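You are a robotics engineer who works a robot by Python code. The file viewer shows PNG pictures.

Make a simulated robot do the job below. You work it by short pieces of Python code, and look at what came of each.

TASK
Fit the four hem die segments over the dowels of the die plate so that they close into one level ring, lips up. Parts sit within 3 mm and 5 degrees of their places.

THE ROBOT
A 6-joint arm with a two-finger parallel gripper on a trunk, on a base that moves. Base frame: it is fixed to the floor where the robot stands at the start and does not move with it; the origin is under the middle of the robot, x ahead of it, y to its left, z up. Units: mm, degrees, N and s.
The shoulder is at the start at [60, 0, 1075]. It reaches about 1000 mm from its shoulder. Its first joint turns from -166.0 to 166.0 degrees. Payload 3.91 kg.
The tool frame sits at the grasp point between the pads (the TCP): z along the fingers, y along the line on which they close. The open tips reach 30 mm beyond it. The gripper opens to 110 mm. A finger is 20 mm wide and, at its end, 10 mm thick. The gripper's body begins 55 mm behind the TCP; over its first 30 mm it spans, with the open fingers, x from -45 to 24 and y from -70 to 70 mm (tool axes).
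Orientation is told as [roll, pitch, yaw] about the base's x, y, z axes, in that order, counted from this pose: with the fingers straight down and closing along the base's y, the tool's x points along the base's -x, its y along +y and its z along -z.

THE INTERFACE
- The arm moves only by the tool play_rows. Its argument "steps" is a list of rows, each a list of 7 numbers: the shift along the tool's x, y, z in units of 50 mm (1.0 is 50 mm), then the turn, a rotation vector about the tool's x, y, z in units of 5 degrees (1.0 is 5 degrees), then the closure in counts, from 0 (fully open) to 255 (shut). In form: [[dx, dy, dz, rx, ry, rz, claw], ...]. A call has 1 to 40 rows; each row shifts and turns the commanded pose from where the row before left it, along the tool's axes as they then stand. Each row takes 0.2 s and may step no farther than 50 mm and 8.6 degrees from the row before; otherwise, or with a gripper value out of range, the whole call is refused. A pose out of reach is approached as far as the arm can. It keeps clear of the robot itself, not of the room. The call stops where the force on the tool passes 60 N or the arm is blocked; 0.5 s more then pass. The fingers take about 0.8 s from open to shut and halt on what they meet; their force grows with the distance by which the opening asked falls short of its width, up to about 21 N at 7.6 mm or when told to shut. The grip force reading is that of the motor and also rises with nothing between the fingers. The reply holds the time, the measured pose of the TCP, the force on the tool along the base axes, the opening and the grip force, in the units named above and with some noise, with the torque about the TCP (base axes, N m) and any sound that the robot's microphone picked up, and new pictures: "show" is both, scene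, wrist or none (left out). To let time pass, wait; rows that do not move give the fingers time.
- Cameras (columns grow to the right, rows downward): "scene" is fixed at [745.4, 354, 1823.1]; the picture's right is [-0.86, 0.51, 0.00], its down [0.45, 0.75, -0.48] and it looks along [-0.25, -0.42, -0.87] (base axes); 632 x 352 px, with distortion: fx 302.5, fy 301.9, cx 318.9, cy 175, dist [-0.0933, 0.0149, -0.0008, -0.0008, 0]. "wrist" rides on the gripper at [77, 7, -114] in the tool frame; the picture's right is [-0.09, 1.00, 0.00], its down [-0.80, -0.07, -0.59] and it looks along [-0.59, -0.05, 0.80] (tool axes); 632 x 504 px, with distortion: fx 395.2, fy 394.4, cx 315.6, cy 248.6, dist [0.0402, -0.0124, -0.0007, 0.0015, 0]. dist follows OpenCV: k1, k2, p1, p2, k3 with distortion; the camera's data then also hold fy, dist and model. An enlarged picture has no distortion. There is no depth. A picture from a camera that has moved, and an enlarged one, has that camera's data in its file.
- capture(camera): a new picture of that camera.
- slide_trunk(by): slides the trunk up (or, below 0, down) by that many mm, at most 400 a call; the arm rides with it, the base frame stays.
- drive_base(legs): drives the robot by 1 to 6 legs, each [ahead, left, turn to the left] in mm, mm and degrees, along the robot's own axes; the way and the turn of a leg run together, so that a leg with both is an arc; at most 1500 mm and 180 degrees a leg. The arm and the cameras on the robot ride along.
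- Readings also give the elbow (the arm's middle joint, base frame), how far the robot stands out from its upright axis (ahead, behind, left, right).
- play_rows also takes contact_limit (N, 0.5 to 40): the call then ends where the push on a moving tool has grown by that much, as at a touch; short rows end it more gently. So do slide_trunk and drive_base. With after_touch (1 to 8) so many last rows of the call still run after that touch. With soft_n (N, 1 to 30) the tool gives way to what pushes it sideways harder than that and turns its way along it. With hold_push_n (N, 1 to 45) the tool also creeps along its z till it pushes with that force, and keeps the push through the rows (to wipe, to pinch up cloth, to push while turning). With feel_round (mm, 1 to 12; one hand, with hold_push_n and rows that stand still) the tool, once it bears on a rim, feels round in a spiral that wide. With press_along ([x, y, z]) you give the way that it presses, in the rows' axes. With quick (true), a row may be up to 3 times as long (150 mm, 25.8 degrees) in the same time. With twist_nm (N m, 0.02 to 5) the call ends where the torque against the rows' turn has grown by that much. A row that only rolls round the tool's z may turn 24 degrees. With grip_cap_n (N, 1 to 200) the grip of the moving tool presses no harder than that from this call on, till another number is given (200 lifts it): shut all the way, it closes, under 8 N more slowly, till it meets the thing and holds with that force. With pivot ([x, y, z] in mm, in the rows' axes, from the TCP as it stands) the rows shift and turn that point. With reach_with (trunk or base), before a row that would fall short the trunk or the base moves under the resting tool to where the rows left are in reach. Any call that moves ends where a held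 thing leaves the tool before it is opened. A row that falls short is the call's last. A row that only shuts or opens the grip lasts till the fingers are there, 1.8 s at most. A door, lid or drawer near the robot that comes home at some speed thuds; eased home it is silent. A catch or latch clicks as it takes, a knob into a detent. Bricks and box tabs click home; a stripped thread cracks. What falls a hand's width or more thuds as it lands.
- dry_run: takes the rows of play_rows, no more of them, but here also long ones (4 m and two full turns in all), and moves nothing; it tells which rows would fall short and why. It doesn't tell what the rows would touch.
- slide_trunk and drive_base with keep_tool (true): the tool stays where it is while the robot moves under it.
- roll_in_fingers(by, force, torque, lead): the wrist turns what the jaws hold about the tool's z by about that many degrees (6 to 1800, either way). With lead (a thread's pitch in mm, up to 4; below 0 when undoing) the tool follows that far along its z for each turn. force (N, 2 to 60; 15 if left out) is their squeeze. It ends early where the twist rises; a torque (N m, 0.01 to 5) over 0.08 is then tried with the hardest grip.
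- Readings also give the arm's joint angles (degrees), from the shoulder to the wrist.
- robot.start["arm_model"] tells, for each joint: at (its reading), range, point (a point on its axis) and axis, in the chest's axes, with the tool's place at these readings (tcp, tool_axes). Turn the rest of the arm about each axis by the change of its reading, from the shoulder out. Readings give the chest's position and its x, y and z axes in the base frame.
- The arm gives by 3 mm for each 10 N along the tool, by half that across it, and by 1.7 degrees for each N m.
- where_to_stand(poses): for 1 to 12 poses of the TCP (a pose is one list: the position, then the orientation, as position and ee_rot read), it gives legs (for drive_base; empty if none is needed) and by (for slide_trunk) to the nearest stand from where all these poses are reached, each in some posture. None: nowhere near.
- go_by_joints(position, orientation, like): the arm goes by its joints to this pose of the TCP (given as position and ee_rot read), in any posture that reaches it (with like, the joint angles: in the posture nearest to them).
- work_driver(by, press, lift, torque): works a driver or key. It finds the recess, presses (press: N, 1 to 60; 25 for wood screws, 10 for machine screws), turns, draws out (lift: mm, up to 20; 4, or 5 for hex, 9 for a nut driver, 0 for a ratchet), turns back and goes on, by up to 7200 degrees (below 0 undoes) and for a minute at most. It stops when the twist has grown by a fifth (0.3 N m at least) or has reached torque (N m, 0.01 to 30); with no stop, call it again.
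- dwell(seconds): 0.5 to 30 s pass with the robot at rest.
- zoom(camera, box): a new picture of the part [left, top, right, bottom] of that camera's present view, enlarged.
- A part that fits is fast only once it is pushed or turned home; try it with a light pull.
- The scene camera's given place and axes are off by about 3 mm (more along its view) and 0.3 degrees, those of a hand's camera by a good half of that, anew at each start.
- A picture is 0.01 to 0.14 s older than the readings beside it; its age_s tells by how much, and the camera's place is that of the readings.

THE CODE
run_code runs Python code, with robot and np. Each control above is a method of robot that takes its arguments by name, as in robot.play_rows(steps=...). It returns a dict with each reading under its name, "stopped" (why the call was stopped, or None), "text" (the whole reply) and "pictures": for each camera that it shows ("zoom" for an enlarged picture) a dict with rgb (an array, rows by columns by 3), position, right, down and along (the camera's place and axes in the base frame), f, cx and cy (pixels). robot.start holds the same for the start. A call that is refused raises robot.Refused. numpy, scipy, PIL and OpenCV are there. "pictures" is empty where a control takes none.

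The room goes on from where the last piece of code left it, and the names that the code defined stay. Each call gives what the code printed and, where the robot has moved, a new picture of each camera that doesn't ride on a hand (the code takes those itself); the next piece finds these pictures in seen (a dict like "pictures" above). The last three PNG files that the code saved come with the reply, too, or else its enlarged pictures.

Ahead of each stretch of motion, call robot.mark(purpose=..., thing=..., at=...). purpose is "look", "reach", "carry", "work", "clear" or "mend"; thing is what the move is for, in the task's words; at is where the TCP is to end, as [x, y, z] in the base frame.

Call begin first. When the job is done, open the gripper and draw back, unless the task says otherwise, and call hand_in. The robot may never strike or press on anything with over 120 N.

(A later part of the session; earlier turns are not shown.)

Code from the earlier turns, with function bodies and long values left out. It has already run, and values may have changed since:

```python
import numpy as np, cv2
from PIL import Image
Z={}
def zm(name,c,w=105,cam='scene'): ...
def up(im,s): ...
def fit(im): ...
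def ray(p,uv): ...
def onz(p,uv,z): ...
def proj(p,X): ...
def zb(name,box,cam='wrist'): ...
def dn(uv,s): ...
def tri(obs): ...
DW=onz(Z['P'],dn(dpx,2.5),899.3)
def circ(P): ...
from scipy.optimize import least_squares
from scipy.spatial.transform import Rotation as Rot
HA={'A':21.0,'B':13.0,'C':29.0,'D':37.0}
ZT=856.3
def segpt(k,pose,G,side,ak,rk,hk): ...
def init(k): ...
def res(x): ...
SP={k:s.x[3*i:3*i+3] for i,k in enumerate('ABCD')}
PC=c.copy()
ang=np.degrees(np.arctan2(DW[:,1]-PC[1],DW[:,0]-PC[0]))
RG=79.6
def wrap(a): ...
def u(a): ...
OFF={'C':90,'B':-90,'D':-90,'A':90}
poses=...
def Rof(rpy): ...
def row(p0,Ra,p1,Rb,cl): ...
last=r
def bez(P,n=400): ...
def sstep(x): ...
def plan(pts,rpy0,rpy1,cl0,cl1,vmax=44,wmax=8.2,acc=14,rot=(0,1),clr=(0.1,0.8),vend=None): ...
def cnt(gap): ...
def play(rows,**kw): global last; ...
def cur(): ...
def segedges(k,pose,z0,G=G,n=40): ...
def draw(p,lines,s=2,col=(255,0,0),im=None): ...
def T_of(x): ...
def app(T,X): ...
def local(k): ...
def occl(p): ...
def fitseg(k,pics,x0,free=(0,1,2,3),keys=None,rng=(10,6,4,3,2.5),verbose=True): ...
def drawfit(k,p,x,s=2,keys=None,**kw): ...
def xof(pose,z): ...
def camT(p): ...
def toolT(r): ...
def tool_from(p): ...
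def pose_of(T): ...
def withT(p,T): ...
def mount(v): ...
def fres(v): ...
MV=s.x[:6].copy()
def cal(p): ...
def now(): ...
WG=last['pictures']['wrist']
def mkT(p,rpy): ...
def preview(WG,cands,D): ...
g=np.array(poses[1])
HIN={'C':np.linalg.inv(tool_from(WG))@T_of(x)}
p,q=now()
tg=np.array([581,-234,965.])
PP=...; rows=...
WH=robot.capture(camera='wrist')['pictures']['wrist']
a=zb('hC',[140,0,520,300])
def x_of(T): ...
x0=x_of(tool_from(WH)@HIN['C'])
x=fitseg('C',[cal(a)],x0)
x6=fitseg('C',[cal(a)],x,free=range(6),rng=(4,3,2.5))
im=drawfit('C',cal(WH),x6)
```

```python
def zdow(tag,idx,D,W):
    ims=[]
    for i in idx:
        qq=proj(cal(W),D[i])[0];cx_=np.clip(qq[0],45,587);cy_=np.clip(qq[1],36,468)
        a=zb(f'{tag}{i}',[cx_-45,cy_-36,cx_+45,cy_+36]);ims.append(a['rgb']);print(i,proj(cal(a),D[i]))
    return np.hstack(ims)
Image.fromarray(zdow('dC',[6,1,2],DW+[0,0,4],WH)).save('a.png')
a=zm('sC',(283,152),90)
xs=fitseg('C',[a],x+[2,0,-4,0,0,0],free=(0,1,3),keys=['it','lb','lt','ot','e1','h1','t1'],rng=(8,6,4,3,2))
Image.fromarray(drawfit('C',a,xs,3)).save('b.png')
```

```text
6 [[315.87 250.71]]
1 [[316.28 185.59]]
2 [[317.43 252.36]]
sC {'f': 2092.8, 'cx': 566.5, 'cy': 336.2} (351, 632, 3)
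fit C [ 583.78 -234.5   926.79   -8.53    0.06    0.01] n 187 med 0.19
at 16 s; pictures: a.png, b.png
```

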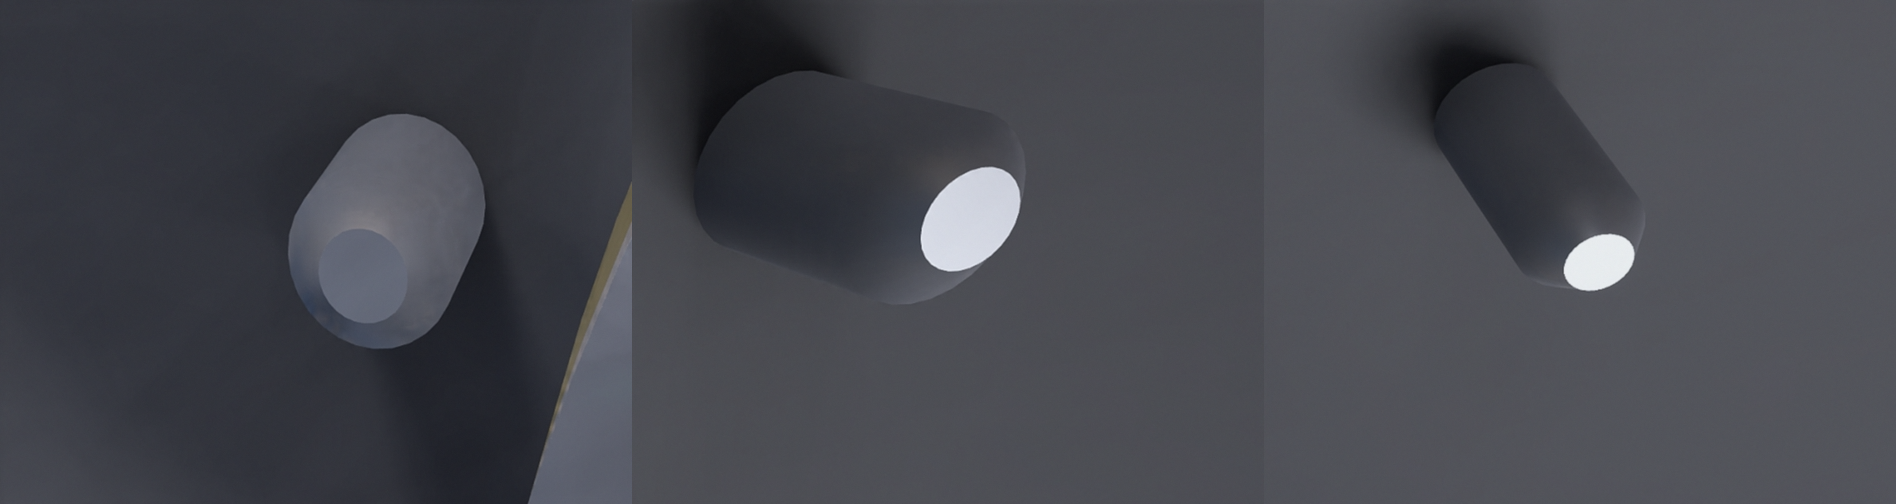

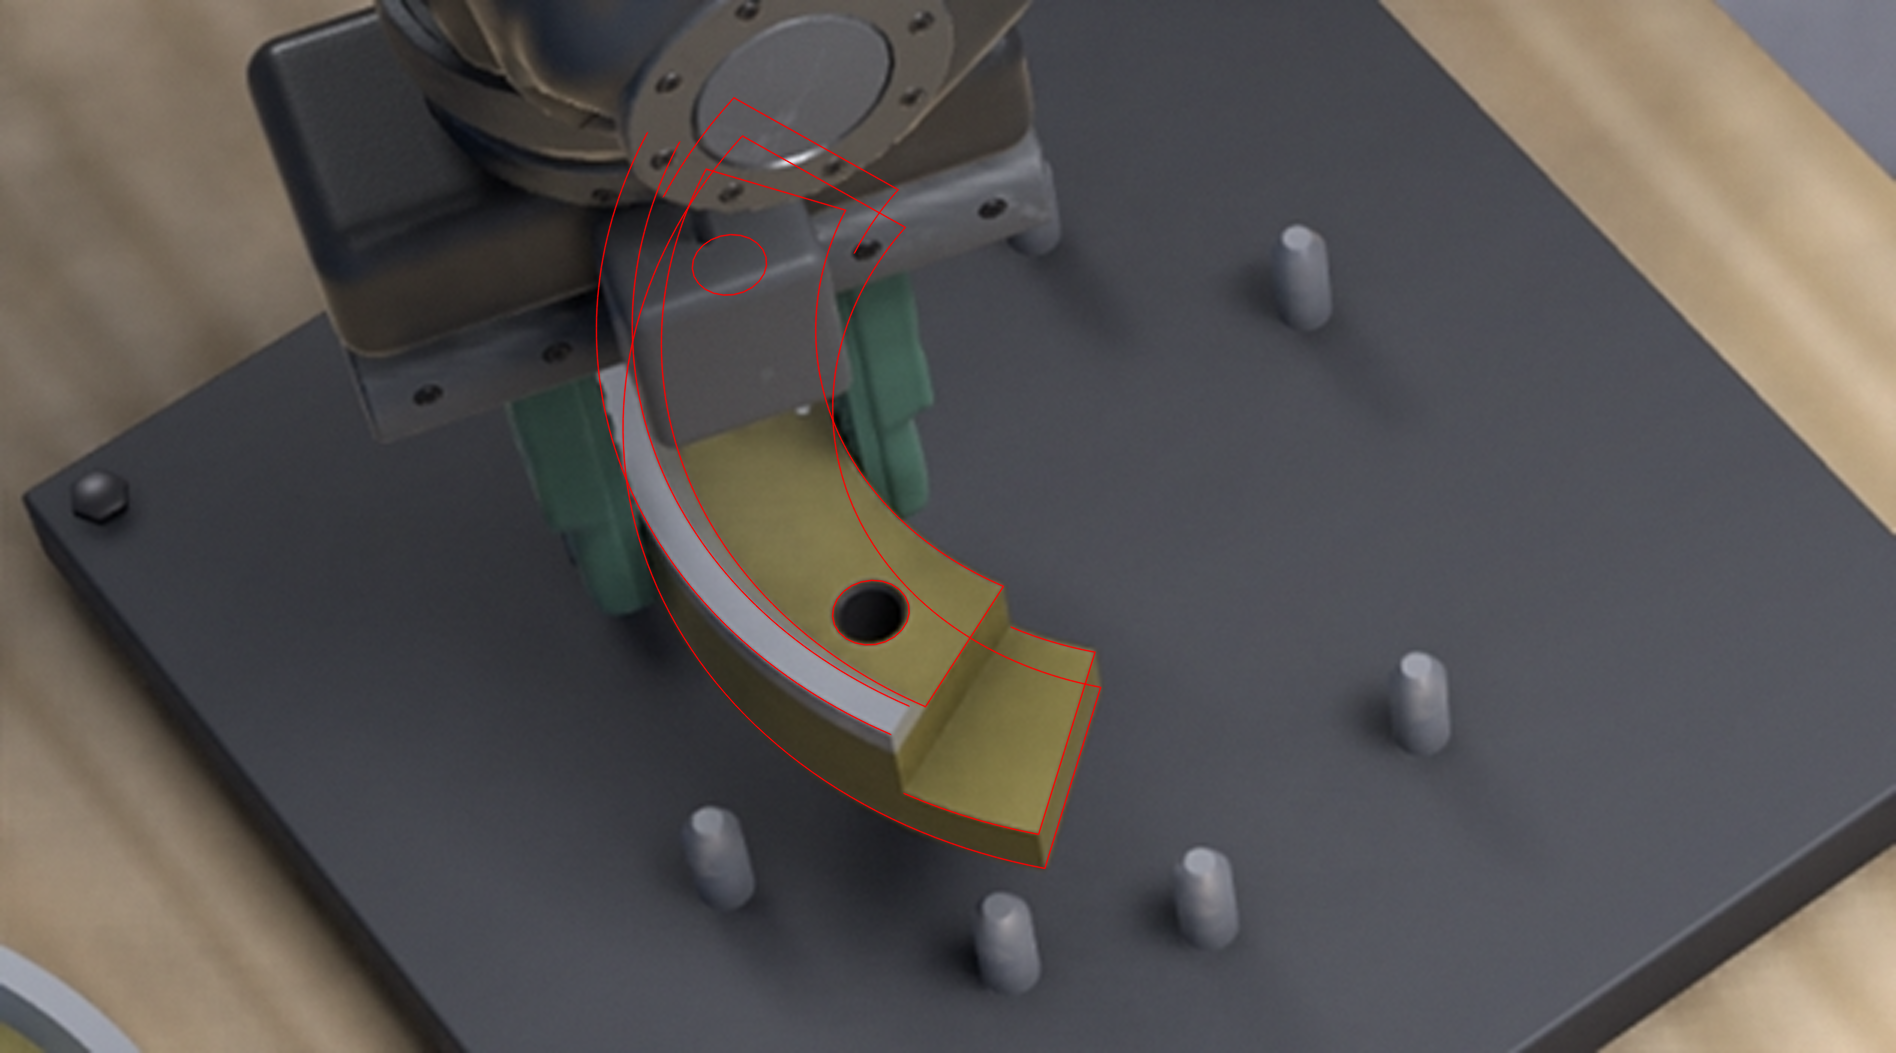

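```python
DA=np.array([-111,-151,135,95,69,29,-29,-69.])  # dowel angles from the middle of C
print(wrap(ang-DA))
def dowels(v): return np.array([[*(v[:2]+78*u(v[3]+a_)),v[2]] for a_ in DA])
def fitdow(ob,v0,free=(0,1,2,3)):
    free=list(free)
    def f(w):
        v=np.array(v0,float);v[free]=w;D=dowels(v);return np.concatenate([proj(cal(p_),D[i])[0]-uv for p_,i,uv in ob])
    s=least_squares(f,np.array(v0,float)[free]);v=np.array(v0,float);v[free]=s.x;print('dowel fit',v,s.fun);return v
obC=[(Z['dC6'],6,(362.7,276)),(Z['dC1'],1,(970.5-632,219)),(Z['dC2'],2,(1599-1264,262.3))]
PV=fitdow(obC,[*PC,903,-8.15])
for p_,i,uv in obC: print(i,onz(cal(p_),uv,PV[2]),dowels(PV)[i])
SA={'C':0,'B':82,'D':172,'A':-90}
def target(k,PV): return np.array([*(PV[:2]+RG*u(PV[3]+SA[k])),PV[2]-23,PV[3]+SA[k],0,0])
print('wrist',target('C',PV),target('C',PV)-x)
dz=PV[2]-899.3
xs=fitseg('C',[Z['sC']],np.r_[xs[:2],x[2]-dz,xs[3:]],free=(0,1,3),keys=['it','lb','lt','ot','e1','h1','t1'],rng=(4,3,2))
print('scene',target('C',np.array([*PC,899.3,-8.17]))-xs)
```

```text
[-8.15 -8.03 -8.07 -8.16 -8.17 -8.3  -8.32 -8.11]
dowel fit [ 536.42 -230.08  902.14   -8.25] [ 0.15 -0.42 -0.7  -0.14  0.77  0.73]
6 [[ 598.52 -277.27  902.14]] [ 598.5  -277.29  902.14]
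1 [[ 463.44 -257.7   902.14]] [ 463.47 -257.72  902.14]
2 [[ 489.81 -167.67  902.14]] [ 489.75 -167.58  902.14]
wrist [ 615.19 -241.5   879.14   -8.25    0.      0.  ] [ 34.07  -8.75 -51.65   0.36  -0.06  -0.01]
fit C [ 583.96 -233.81  927.95   -8.61    0.06    0.01] n 189 med 0.2
scene [ 33.27  -9.64 -51.65   0.44  -0.06  -0.01]
at 16 s; pictures: none, as the robot has not moved
```

```python
HIN['C']=np.linalg.inv(tool_from(WH))@T_of(x)
xt=target('C',PV)+[-0.25,-0.25,0,0,0,0]
pt,qt=pose_of(T_of(xt)@np.linalg.inv(HIN['C']));print(pt,qt)
p,q=now();tg=pt+[0,0,29]
rows,PP=plan(bez([p,[*(p+(tg-p)*0.9)[:2],p[2]-6],tg]),q,qt,255,255,acc=10)
robot.mark(purpose='carry',thing='first hem die segment onto its dowels of the die plate',at=[float(v) for v in pt])
play(rows,show='wrist');print(now())
WH=last['pictures']['wrist']
xn=x_of(tool_from(WH)@HIN['C']);print(xn,xt-xn)
a=zm('sC',(283,152),90)
xs=fitseg('C',[a],xn+[2.8,-1,-dz,0,0,0],free=(0,1,3),keys=['it','lb','lt','ot','e1','h1','t1'],rng=(6,4,3,2))
print('scene',target('C',np.array([*PC,899.3,-8.17]))-xs)
im=drawfit('C',cal(WH),xn)
for qq in proj(cal(WH),dowels(PV)): cv2.circle(im,tuple(int(round(v)) for v in (qq+0.5)*2-0.5),4,(255,0,0),1)
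Image.fromarray(im).save('a.png')
```

```text
[ 615.2  -241.23  912.94] [ 0.21 -0.02 81.83]
time_s: 17.1
position: [617.5, -241.8, 941.2]
ee_rot: [0.3, -0.1, 82.0]
wrist_force: [-0.6, 0.3, -10.3]
moment: [0.0, -0.09, 0.0]
finger_gap: 36.8
grip_force: 21.0
joint angles: [4.5, 46.6, 0.0, 81.0, 0.2, 52.5, -86.7]
elbow: [369.4, -156.6, 1405.9]
joints allow a turn about the tool's z of: [260.0, -80.0]
trunk travel left (down, up): [-490.0, 50.0]
robot x, y, heading: [28.8, -137.0, -0.1]
stands out: [647.0, 280.0, 280.0, 280.0]
chest position: [31.9, -135.2, 1074.9]
chest axes: [[1.0, -0.0019, -0.0022], [0.0019, 1.0, 0.0004], [0.0022, -0.0004, 1.0]]
stopped None
(array([ 617.13, -242.67,  940.26]), array([ 0.23,  0.01, 81.89]))
[ 616.86 -243.21  906.46   -8.19    0.02   -0.03] [ -1.92   1.46 -27.32  -0.06  -0.02   0.03]
sC {'f': 2092.8, 'cx': 566.5, 'cy': 336.2} (351, 632, 3)
fit C [ 618.16 -243.39  903.62   -7.83    0.02   -0.03] n 184 med 0.2
scene [ -0.94  -0.05 -27.32  -0.34  -0.02   0.03]
at 17 s; pictures: scene, a.png
```

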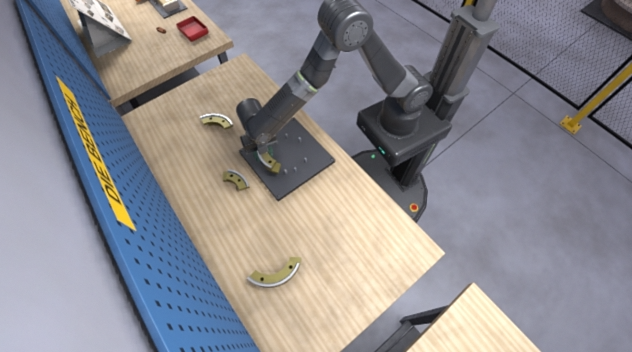

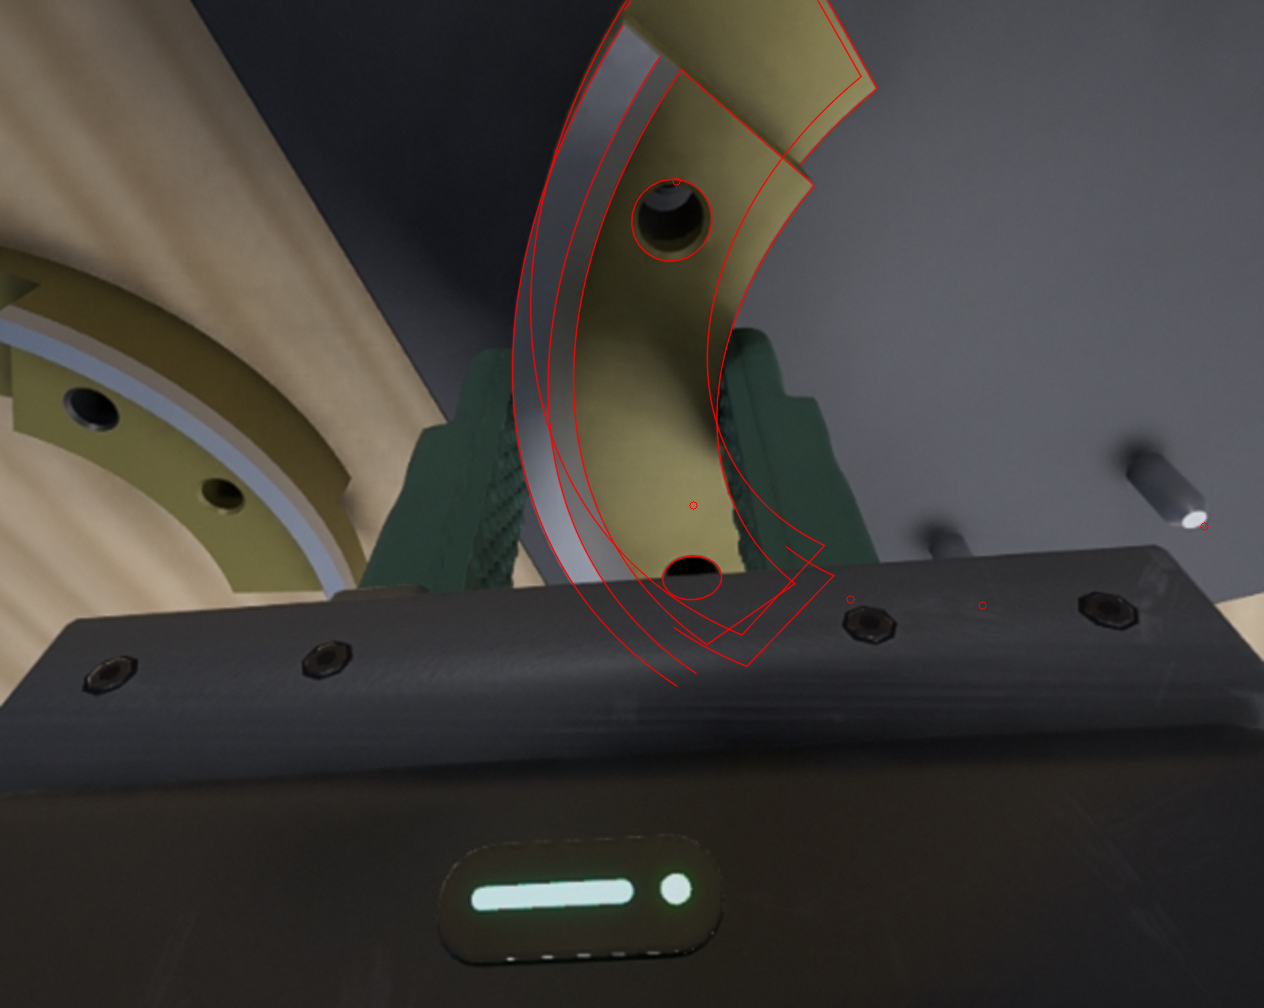

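```python
W=robot.capture(camera='wrist')['pictures']['wrist'];print(pose_of(tool_from(W)))
D=dowels(PV);zdow('eC',[6,2],D,W)
def ring(c_,r_,n=40):
    t=np.linspace(0,2*np.pi,n);return np.c_[c_[0]+r_*np.cos(t),c_[1]+r_*np.sin(t),np.full(n,c_[2])]
def holes(k,x,h=0): return app(T_of(x),np.array([[*(78*u(s_*HA[k])-[RG,0]),h] for s_ in(-1,1)]))
xn=x_of(tool_from(W)@HIN['C'])
ims=[]
for i in (6,2):
    im=draw(cal(Z[f'eC{i}']),[ring(D[i],2.6)],1.5)
    ims.append(draw(cal(Z[f'eC{i}']),[ring(h_,5.3) for h_ in holes('C',xn,1)],1.5,(255,255,0),im))
Image.fromarray(np.hstack(ims)).save('a.png')
Image.fromarray(drawfit('C',Z['sC'],xs,3)).save('b.png')
```

```text
(array([ 617.13, -242.67,  940.26]), array([ 0.23,  0.01, 81.89]))
6 [[315.71 250.89]]
2 [[416.64 252.22]]
at 17 s; pictures: a.png, b.png
```

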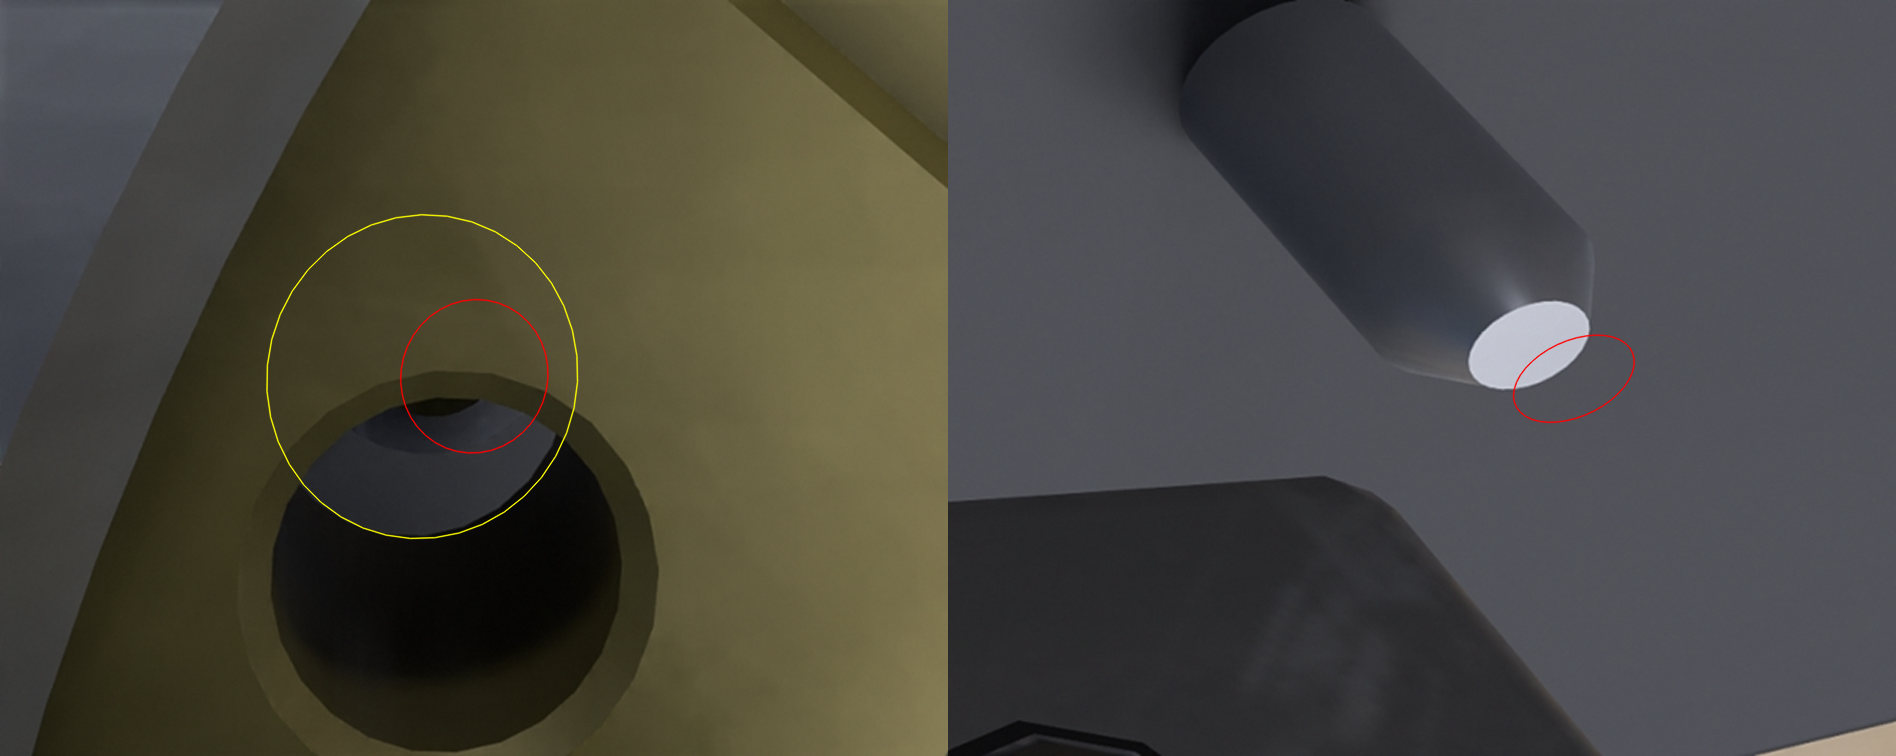

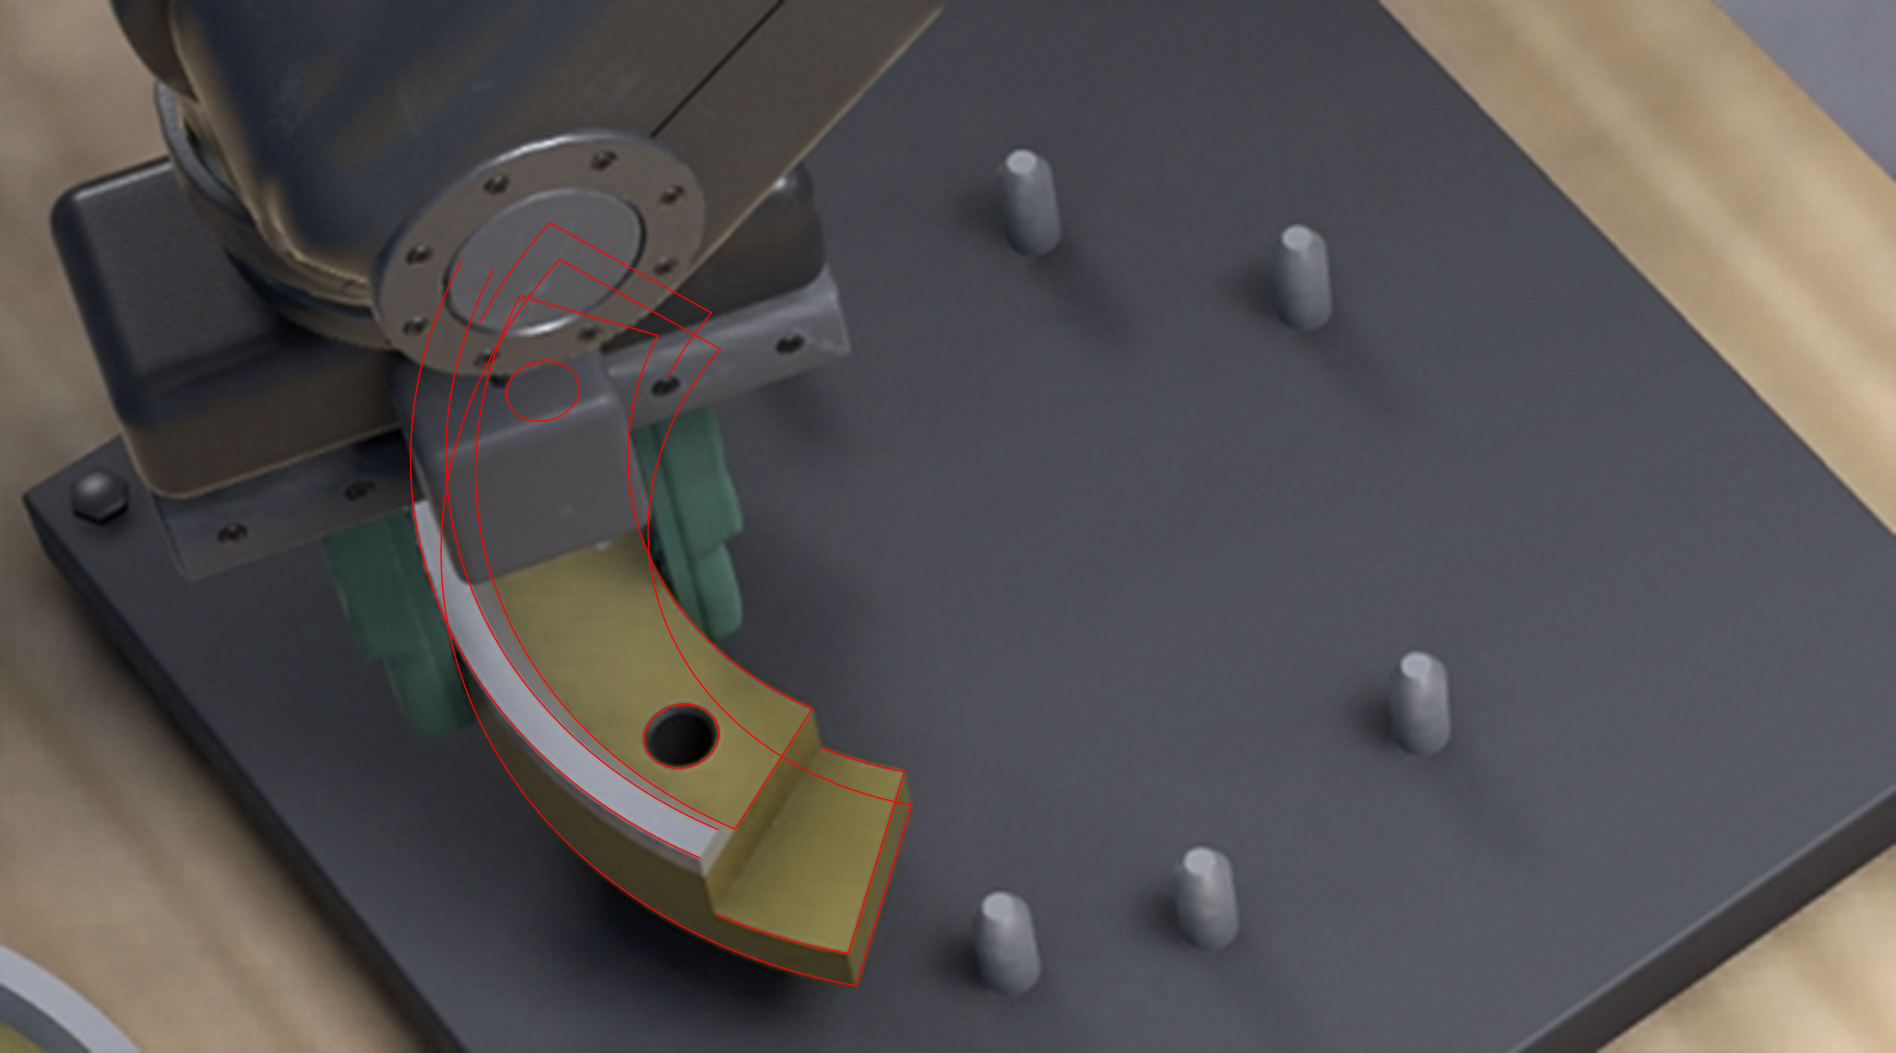

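```python
def down_rows(q,dxy,dyaw,steps,cl=255):
    P=[np.zeros(3)];Q=[np.array(q,float)]
    for i,s_ in enumerate(steps):
        f=min(1,(i+1)/1)
        P.append(np.array([dxy[0]*f,dxy[1]*f,P[-1][2]-s_]));Q.append(np.array(q,float)+[0,0,dyaw*f])
    return [row(P[i],Rof(Q[i]),P[i+1],Rof(Q[i+1]),cl) for i in range(len(steps))]
p,q=now()
rows=down_rows(q,(-0.5,0.2),-0.12,[2.5,3,3,3,4,4,4,3,2,2,1.5,1])
play(rows,contact_limit=13,show='wrist');print(now())
W=robot.capture(camera='wrist')['pictures']['wrist']
a=zb('iC',[140,0,520,300])
xn=x_of(tool_from(W)@HIN['C']);print(xn)
x=fitseg('C',[cal(a)],xn);
Image.fromarray(drawfit('C',cal(W),xn,keys=['it','ot','h0'])).save('a.png')
Image.fromarray(drawfit('C',zm('sC',(283,152),90),target('C',np.array([*PC,899.3,-8.17])),3)).save('b.png')
```

```text
time_s: 20.3
position: [615.9, -242.0, 914.0]
ee_rot: [0.4, -0.1, 82.1]
wrist_force: [-0.1, 0.5, -6.4]
moment: [0.08, 0.0, -0.01]
finger_gap: 37.0
grip_force: 20.9
joint angles: [4.5, 49.2, 0.0, 81.5, 0.2, 49.5, -86.7]
elbow: [379.8, -156.0, 1392.6]
joints allow a turn about the tool's z of: [260.0, -80.0]
trunk travel left (down, up): [-490.0, 50.0]
robot x, y, heading: [28.8, -137.1, -0.1]
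stands out: [647.0, 280.0, 280.0, 280.0]
chest position: [31.7, -135.2, 1074.8]
chest axes: [[1.0, -0.0021, -0.002], [0.0021, 1.0, 0.0003], [0.002, -0.0003, 1.0]]
stopped in row 12: the force on the tool changed by as much as was asked; the commanded pose now lies on the row's line, as far along as the tool got
stopped stopped in row 12: the force on the tool changed by as much as was asked; the commanded pose now lies on the row's line, as far along as the tool got
(array([ 616.96, -241.59,  913.9 ]), array([ 0.25, -0.02, 81.91]))
[ 616.68 -242.1   880.11   -8.16    0.04    0.01]
fit C [ 616.69 -242.11  880.04   -8.17    0.04    0.01] n 194 med 0.19
sC {'f': 2092.8, 'cx': 566.5, 'cy': 336.2} (351, 632, 3)
at 20 s; pictures: scene, a.png, b.png
```

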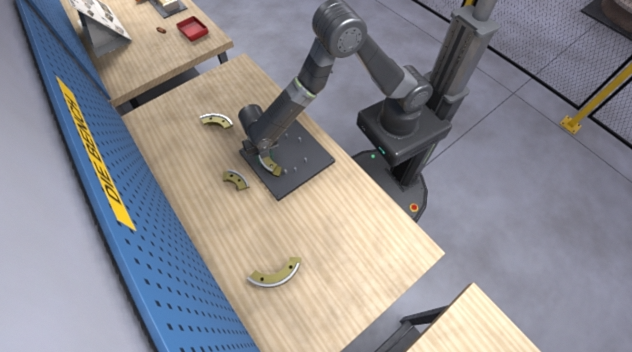

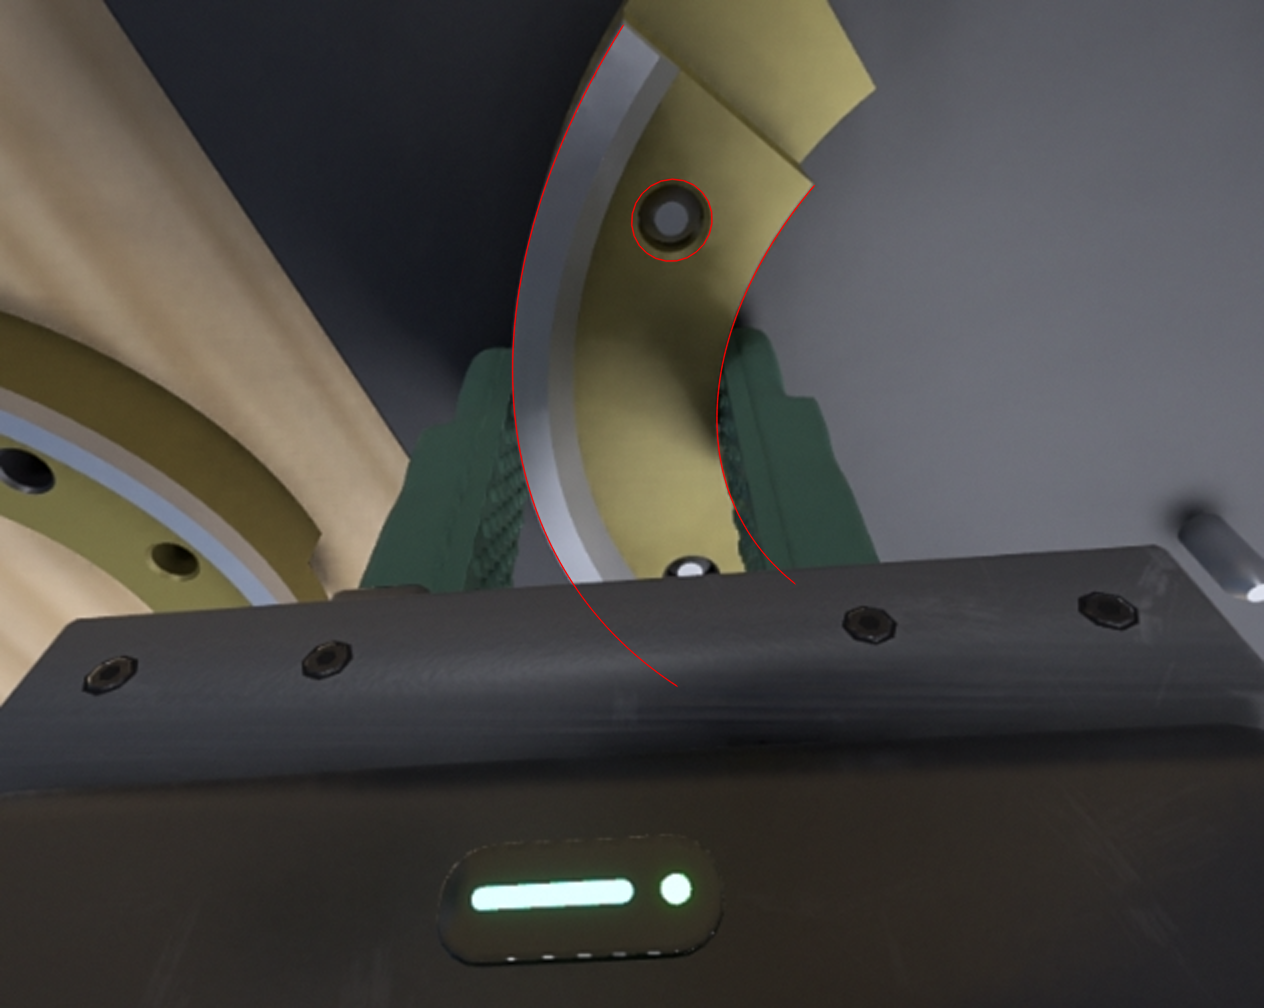

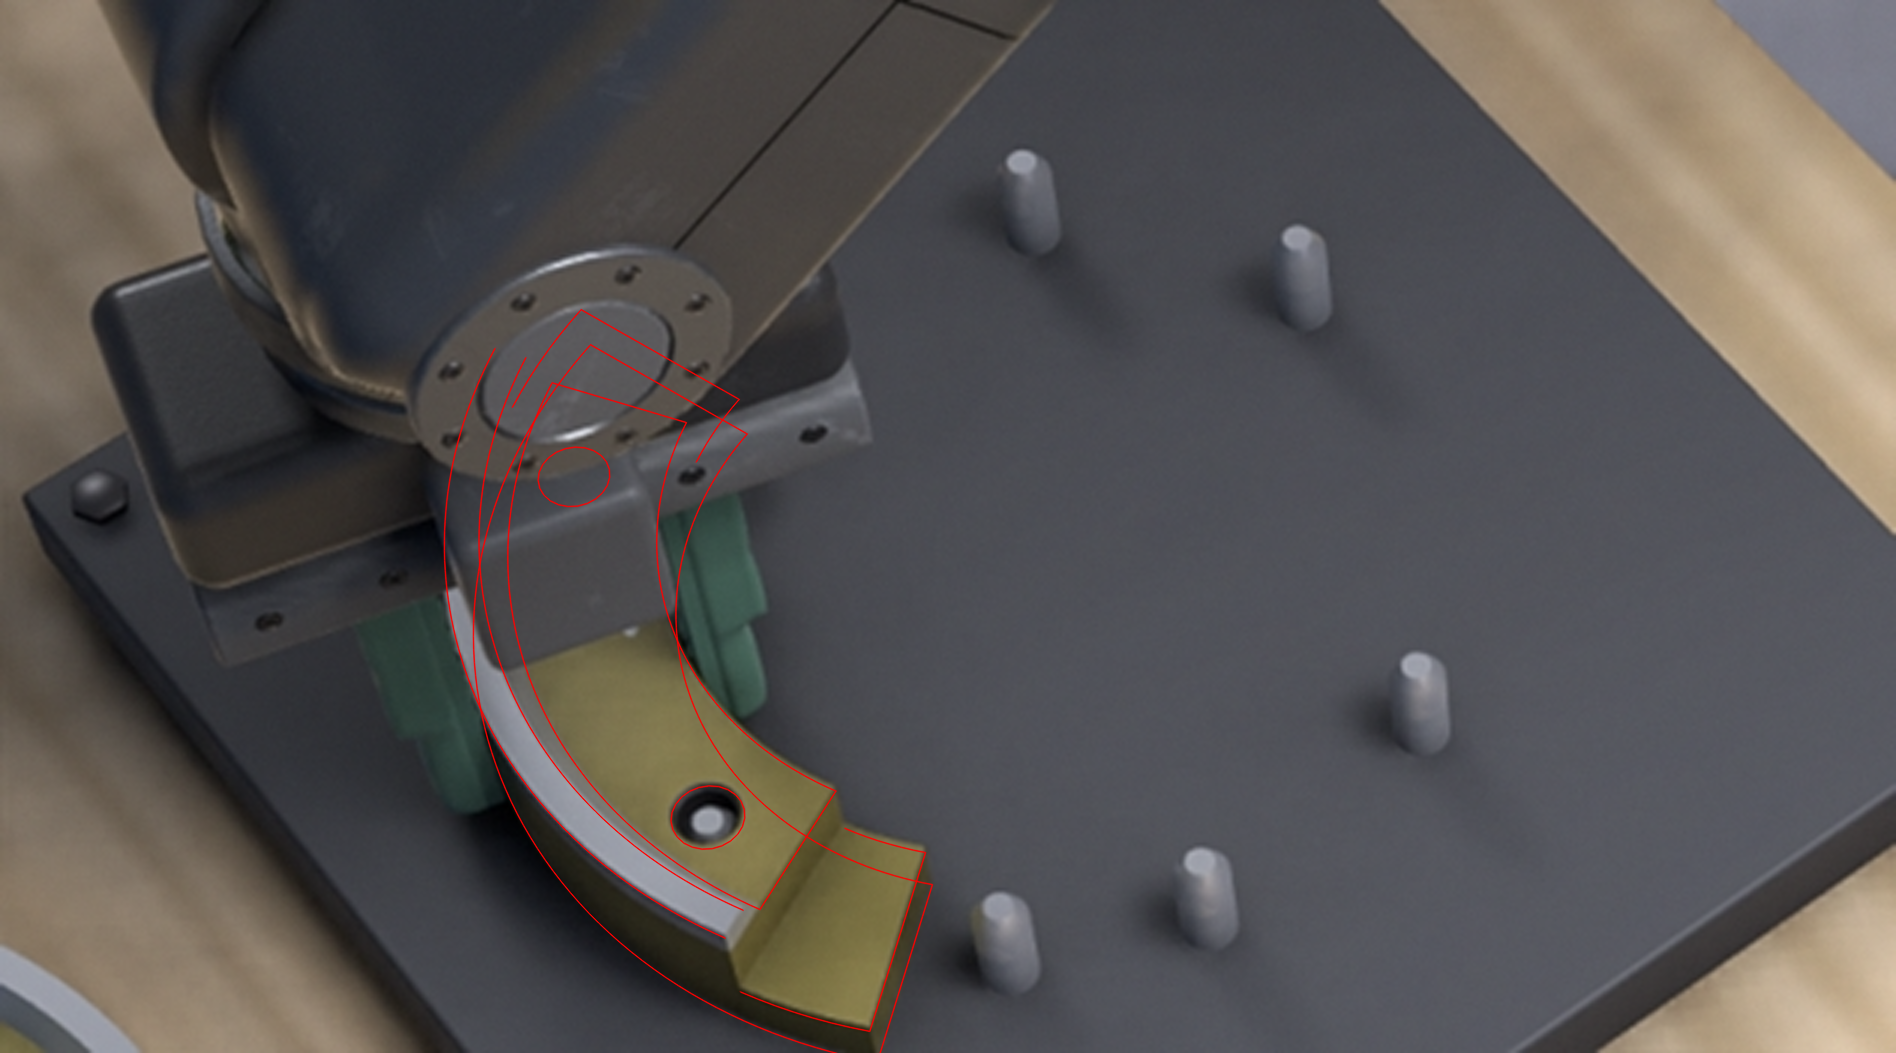

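```python
SOFF=np.array([-1.2,1.8,3.5,0,0,0])
def check_scene(k,cpx,w_):
    a=zm(k+'n',cpx,w_);x_=fitseg(k,[a],xof(SP[k],ZT),free=(0,1,3),rng=(4,3,2));print('was',xof(SP[k],ZT));return x_
xB=check_scene('B',(236,180),70)+SOFF
def rounded(P,rad,n=60):
    """polyline with quadratic-bezier corners; rad: list of (in,out) lengths"""
    P=[np.array(v,float) for v in P];out=[];s=P[0]
    for i in range(1,len(P)-1):
        a=P[i]+(P[i-1]-P[i])/np.linalg.norm(P[i-1]-P[i])*rad[i-1][0];b=P[i]+(P[i+1]-P[i])/np.linalg.norm(P[i+1]-P[i])*rad[i-1][1]
        out+=[bez([s,a],n)[:-1],bez([a,P[i],b],n)[:-1]];s=b
    out.append(bez([s,P[-1]],n));o=np.vstack(out)
    return o[np.r_[True,np.linalg.norm(np.diff(o,axis=0),axis=1)>1e-6]]
p,q=now();tg=np.array([xB[0],xB[1],931]);qt=[0,0,wrap(xB[3]+OFF['B'])]
path=rounded([p,[p[0],p[1],962],[tg[0],tg[1],958],tg],[(26,45),(45,25)])
rows,PP=plan(path,q,qt,cnt(62),cnt(62),rot=(0.18,1),acc=12);print(PP)
print(robot.dry_run(steps=rows)['text'])
robot.mark(purpose='clear',thing='first hem die segment',at=[float(p[0]),float(p[1]),955.0])
play([[0,0,0,0,0,0,cnt(62)]])
if last['finger_gap']>55:
    robot.mark(purpose='reach',thing='second hem die segment (the short one)',at=[float(tg[0]),float(tg[1]),894.5])
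    play(rows,show='wrist');print(now(),tg,qt)
    a=zb('wB',[140,0,520,300])
    Image.fromarray(drawfit('B',cal(a),xB)).save('a.png')
```

```text
Bn {'f': 2669.2, 'cx': 1055.1, 'cy': 130.0} (351, 632, 3)
fit B [ 738.53 -238.33  856.3  -152.27    0.      0.  ] n 330 med 0.22
was [ 738.37 -238.35  856.3  -152.26    0.      0.  ]
[[ 616.96 -241.59  913.9     0.25   -0.02   81.91  111.  ]
 [ 616.96 -241.59  920.33    0.25   -0.02   81.91  111.  ]
 [ 617.02 -241.58  937.77    0.25   -0.02   81.91  111.  ]
 [ 632.34 -240.94  957.01    0.23   -0.02   85.94  111.  ]
 [ 659.91 -239.78  960.56    0.17   -0.02   93.24  111.  ]
 [ 686.94 -238.65  959.67    0.12   -0.01  101.1   111.  ]
 [ 711.98 -237.59  957.29    0.07   -0.01  108.32  111.  ]
 [ 730.29 -236.82  949.1     0.03   -0.    113.52  111.  ]
 [ 737.06 -236.54  936.69    0.01   -0.    116.66  111.  ]
 [ 737.33 -236.53  931.      0.      0.    117.73  111.  ]]
every row is in reach
time_s: 21.1
position: [615.4, -243.0, 915.1]
ee_rot: [0.0, 0.0, 82.0]
wrist_force: [-0.3, -0.4, -0.6]
mean force: [0.8, 0.2, -2.09]
moment: [-0.01, 0.02, 0.0]
finger_gap: 62.1
grip_force: 0.0
joint angles: [4.4, 49.1, 0.0, 81.9, 0.0, 48.9, -86.5]
elbow: [379.8, -156.0, 1392.6]
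joints allow a turn about the tool's z of: [260.0, -80.0]
trunk travel left (down, up): [-490.0, 50.0]
robot x, y, heading: [28.8, -137.0, -0.1]
stands out: [645.0, 280.0, 280.0, 280.0]
chest position: [31.2, -135.1, 1075.0]
chest axes: [[1.0, -0.0019, -0.0015], [0.0019, 1.0, 0.0002], [0.0015, -0.0002, 1.0]]
stopped None
time_s: 23.2
position: [736.4, -237.2, 932.7]
ee_rot: [0.1, 0.0, 117.8]
wrist_force: [-0.1, 0.4, -0.4]
moment: [0.03, -0.02, 0.0]
finger_gap: 62.1
grip_force: 0.0
joint angles: [3.2, 59.5, 0.0, 55.7, -0.1, 64.8, -121.0]
elbow: [433.8, -153.5, 1337.6]
joints allow a turn about the tool's z of: [290.0, -50.0]
trunk travel left (down, up): [-490.0, 50.0]
robot x, y, heading: [28.8, -137.0, -0.1]
stands out: [768.0, 280.0, 280.0, 280.0]
chest position: [31.7, -135.1, 1074.9]
chest axes: [[1.0, -0.0019, -0.002], [0.0019, 1.0, 0.0003], [0.002, -0.0003, 1.0]]
stopped None
(array([ 735.54, -237.11,  931.13]), array([  0.11,   0.19, 117.7 ])) [ 737.33 -236.53  931.  ] [0, 0, np.float64(117.73020882917149)]
at 23 s; pictures: scene, a.png
```

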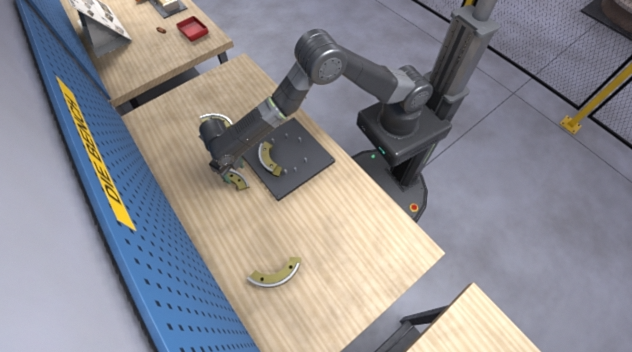

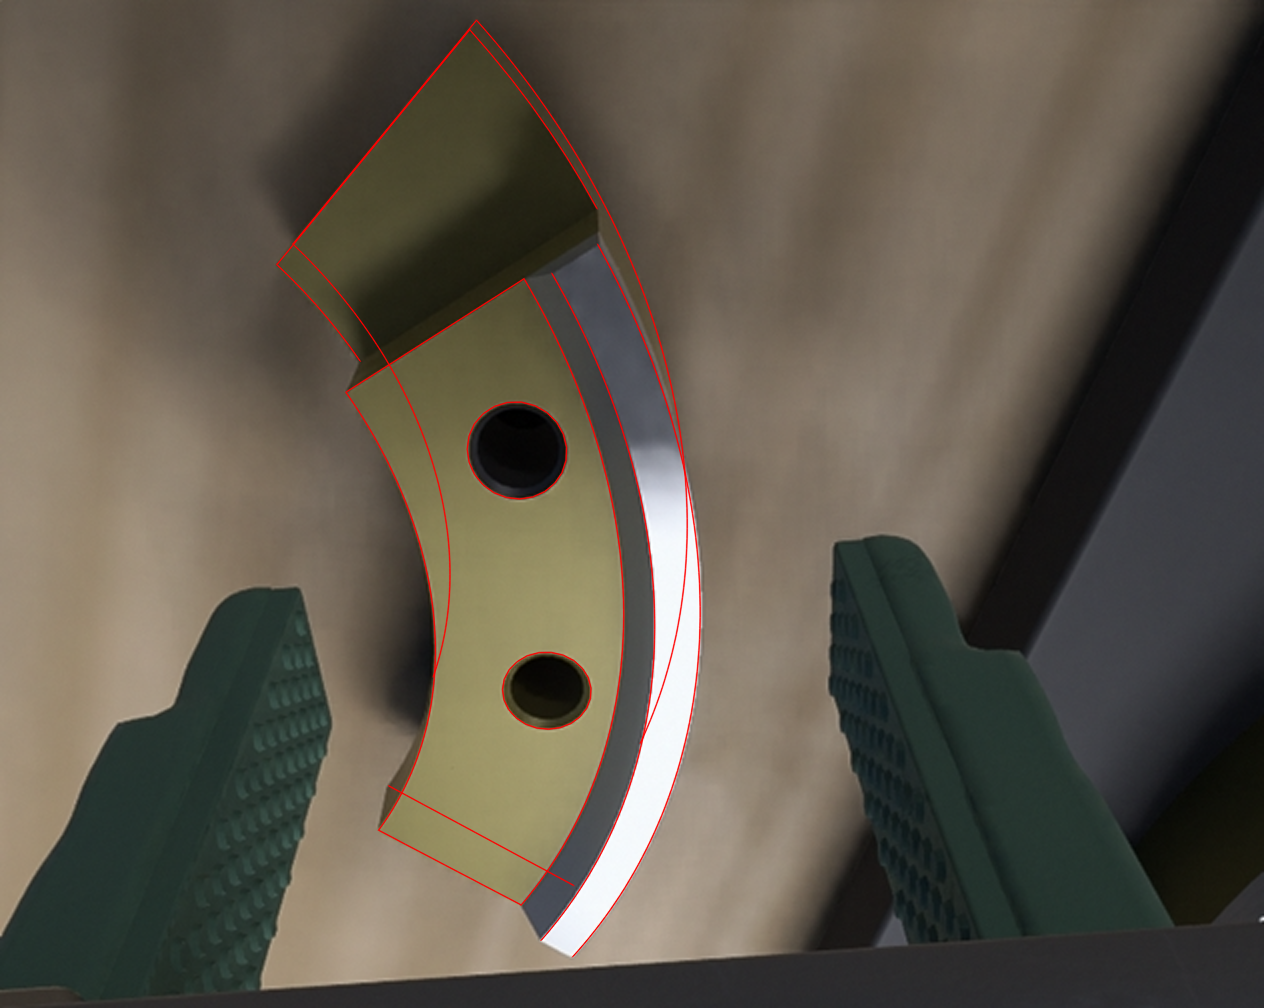

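```python
NAME={'B':'second hem die segment (the short one)','D':'third hem die segment (the long one)','A':'last hem die segment (two overhangs)'}
def grasp(k,x0):
    x=fitseg(k,[cal(Z['w'+k])],x0)
    p,q=now();tg=x[:3]+[0,0,34.0];qt=[0,0,wrap(x[3]+OFF[k])]
    assert np.linalg.norm((tg-p)[:2])<6
    rows,PP=plan(bez([p,[tg[0],tg[1],915],tg]),q,qt,cnt(62),cnt(62),acc=10)
    rows+=[[0,0,0,0,0,0,255]]
    robot.mark(purpose='reach',thing=NAME[k],at=[float(v) for v in tg])
    play(rows,show='wrist');print(now())
    a=zb('g'+k,[140,0,520,300])
    x=fitseg(k,[cal(a)],x);x6=fitseg(k,[cal(a)],x,free=range(6),rng=(4,3,2.5))
    HIN[k]=np.linalg.inv(tool_from(a))@T_of(x);print(HIN[k])
    Image.fromarray(drawfit(k,cal(a),x)).save('a.png')
    return last['pictures']['wrist']
WG=grasp('B',xB)
PVm=np.array([537.2,-230.7,902.9,-8.18])
pt,qt=pose_of(T_of(target('B',PVm))@np.linalg.inv(HIN['B']));print(pt,qt)
Image.fromarray(preview(WG,[(pt+[0,0,h_],qt[2]) for h_ in(30,40,55)],dowels(PVm))).save('b.png')
```

```text
fit B [ 737.39 -236.7   860.33 -152.43    0.      0.  ] n 334 med 0.2
time_s: 25.3
position: [737.8, -235.5, 894.7]
ee_rot: [-0.2, -0.3, 117.6]
wrist_force: [0.1, 0.0, 0.3]
moment: [0.02, -0.05, 0.05]
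finger_gap: 37.7
grip_force: 21.3
joint angles: [3.2, 62.5, 0.0, 55.9, 0.4, 61.4, -121.1]
elbow: [446.3, -157.8, 1318.5]
joints allow a turn about the tool's z of: [290.0, -50.0]
trunk travel left (down, up): [-490.0, 50.0]
robot x, y, heading: [28.8, -137.0, -0.1]
stands out: [769.0, 280.0, 280.0, 280.0]
chest position: [31.6, -135.2, 1074.9]
chest axes: [[1.0, -0.002, -0.002], [0.002, 1.0, 0.0003], [0.002, -0.0003, 1.0]]
stopped None
(array([ 737.75, -236.45,  894.87]), array([ -0.27,  -0.1 , 117.52]))
fit B [ 737.76 -237.64  860.74 -152.45    0.      0.  ] n 225 med 0.19
fit B [ 737.93 -237.99  860.72 -152.41   -0.36   -0.57] n 225 med 0.2
[[ 0.    1.   -0.    1.12]
 [ 1.   -0.   -0.    0.7 ]
 [-0.   -0.   -1.   34.12]
 [ 0.    0.    0.    1.  ]]
[ 560.25 -155.07  914.03] [ -0.27  -0.1  -16.2 ]
at 25 s; pictures: scene, a.png, b.png
```

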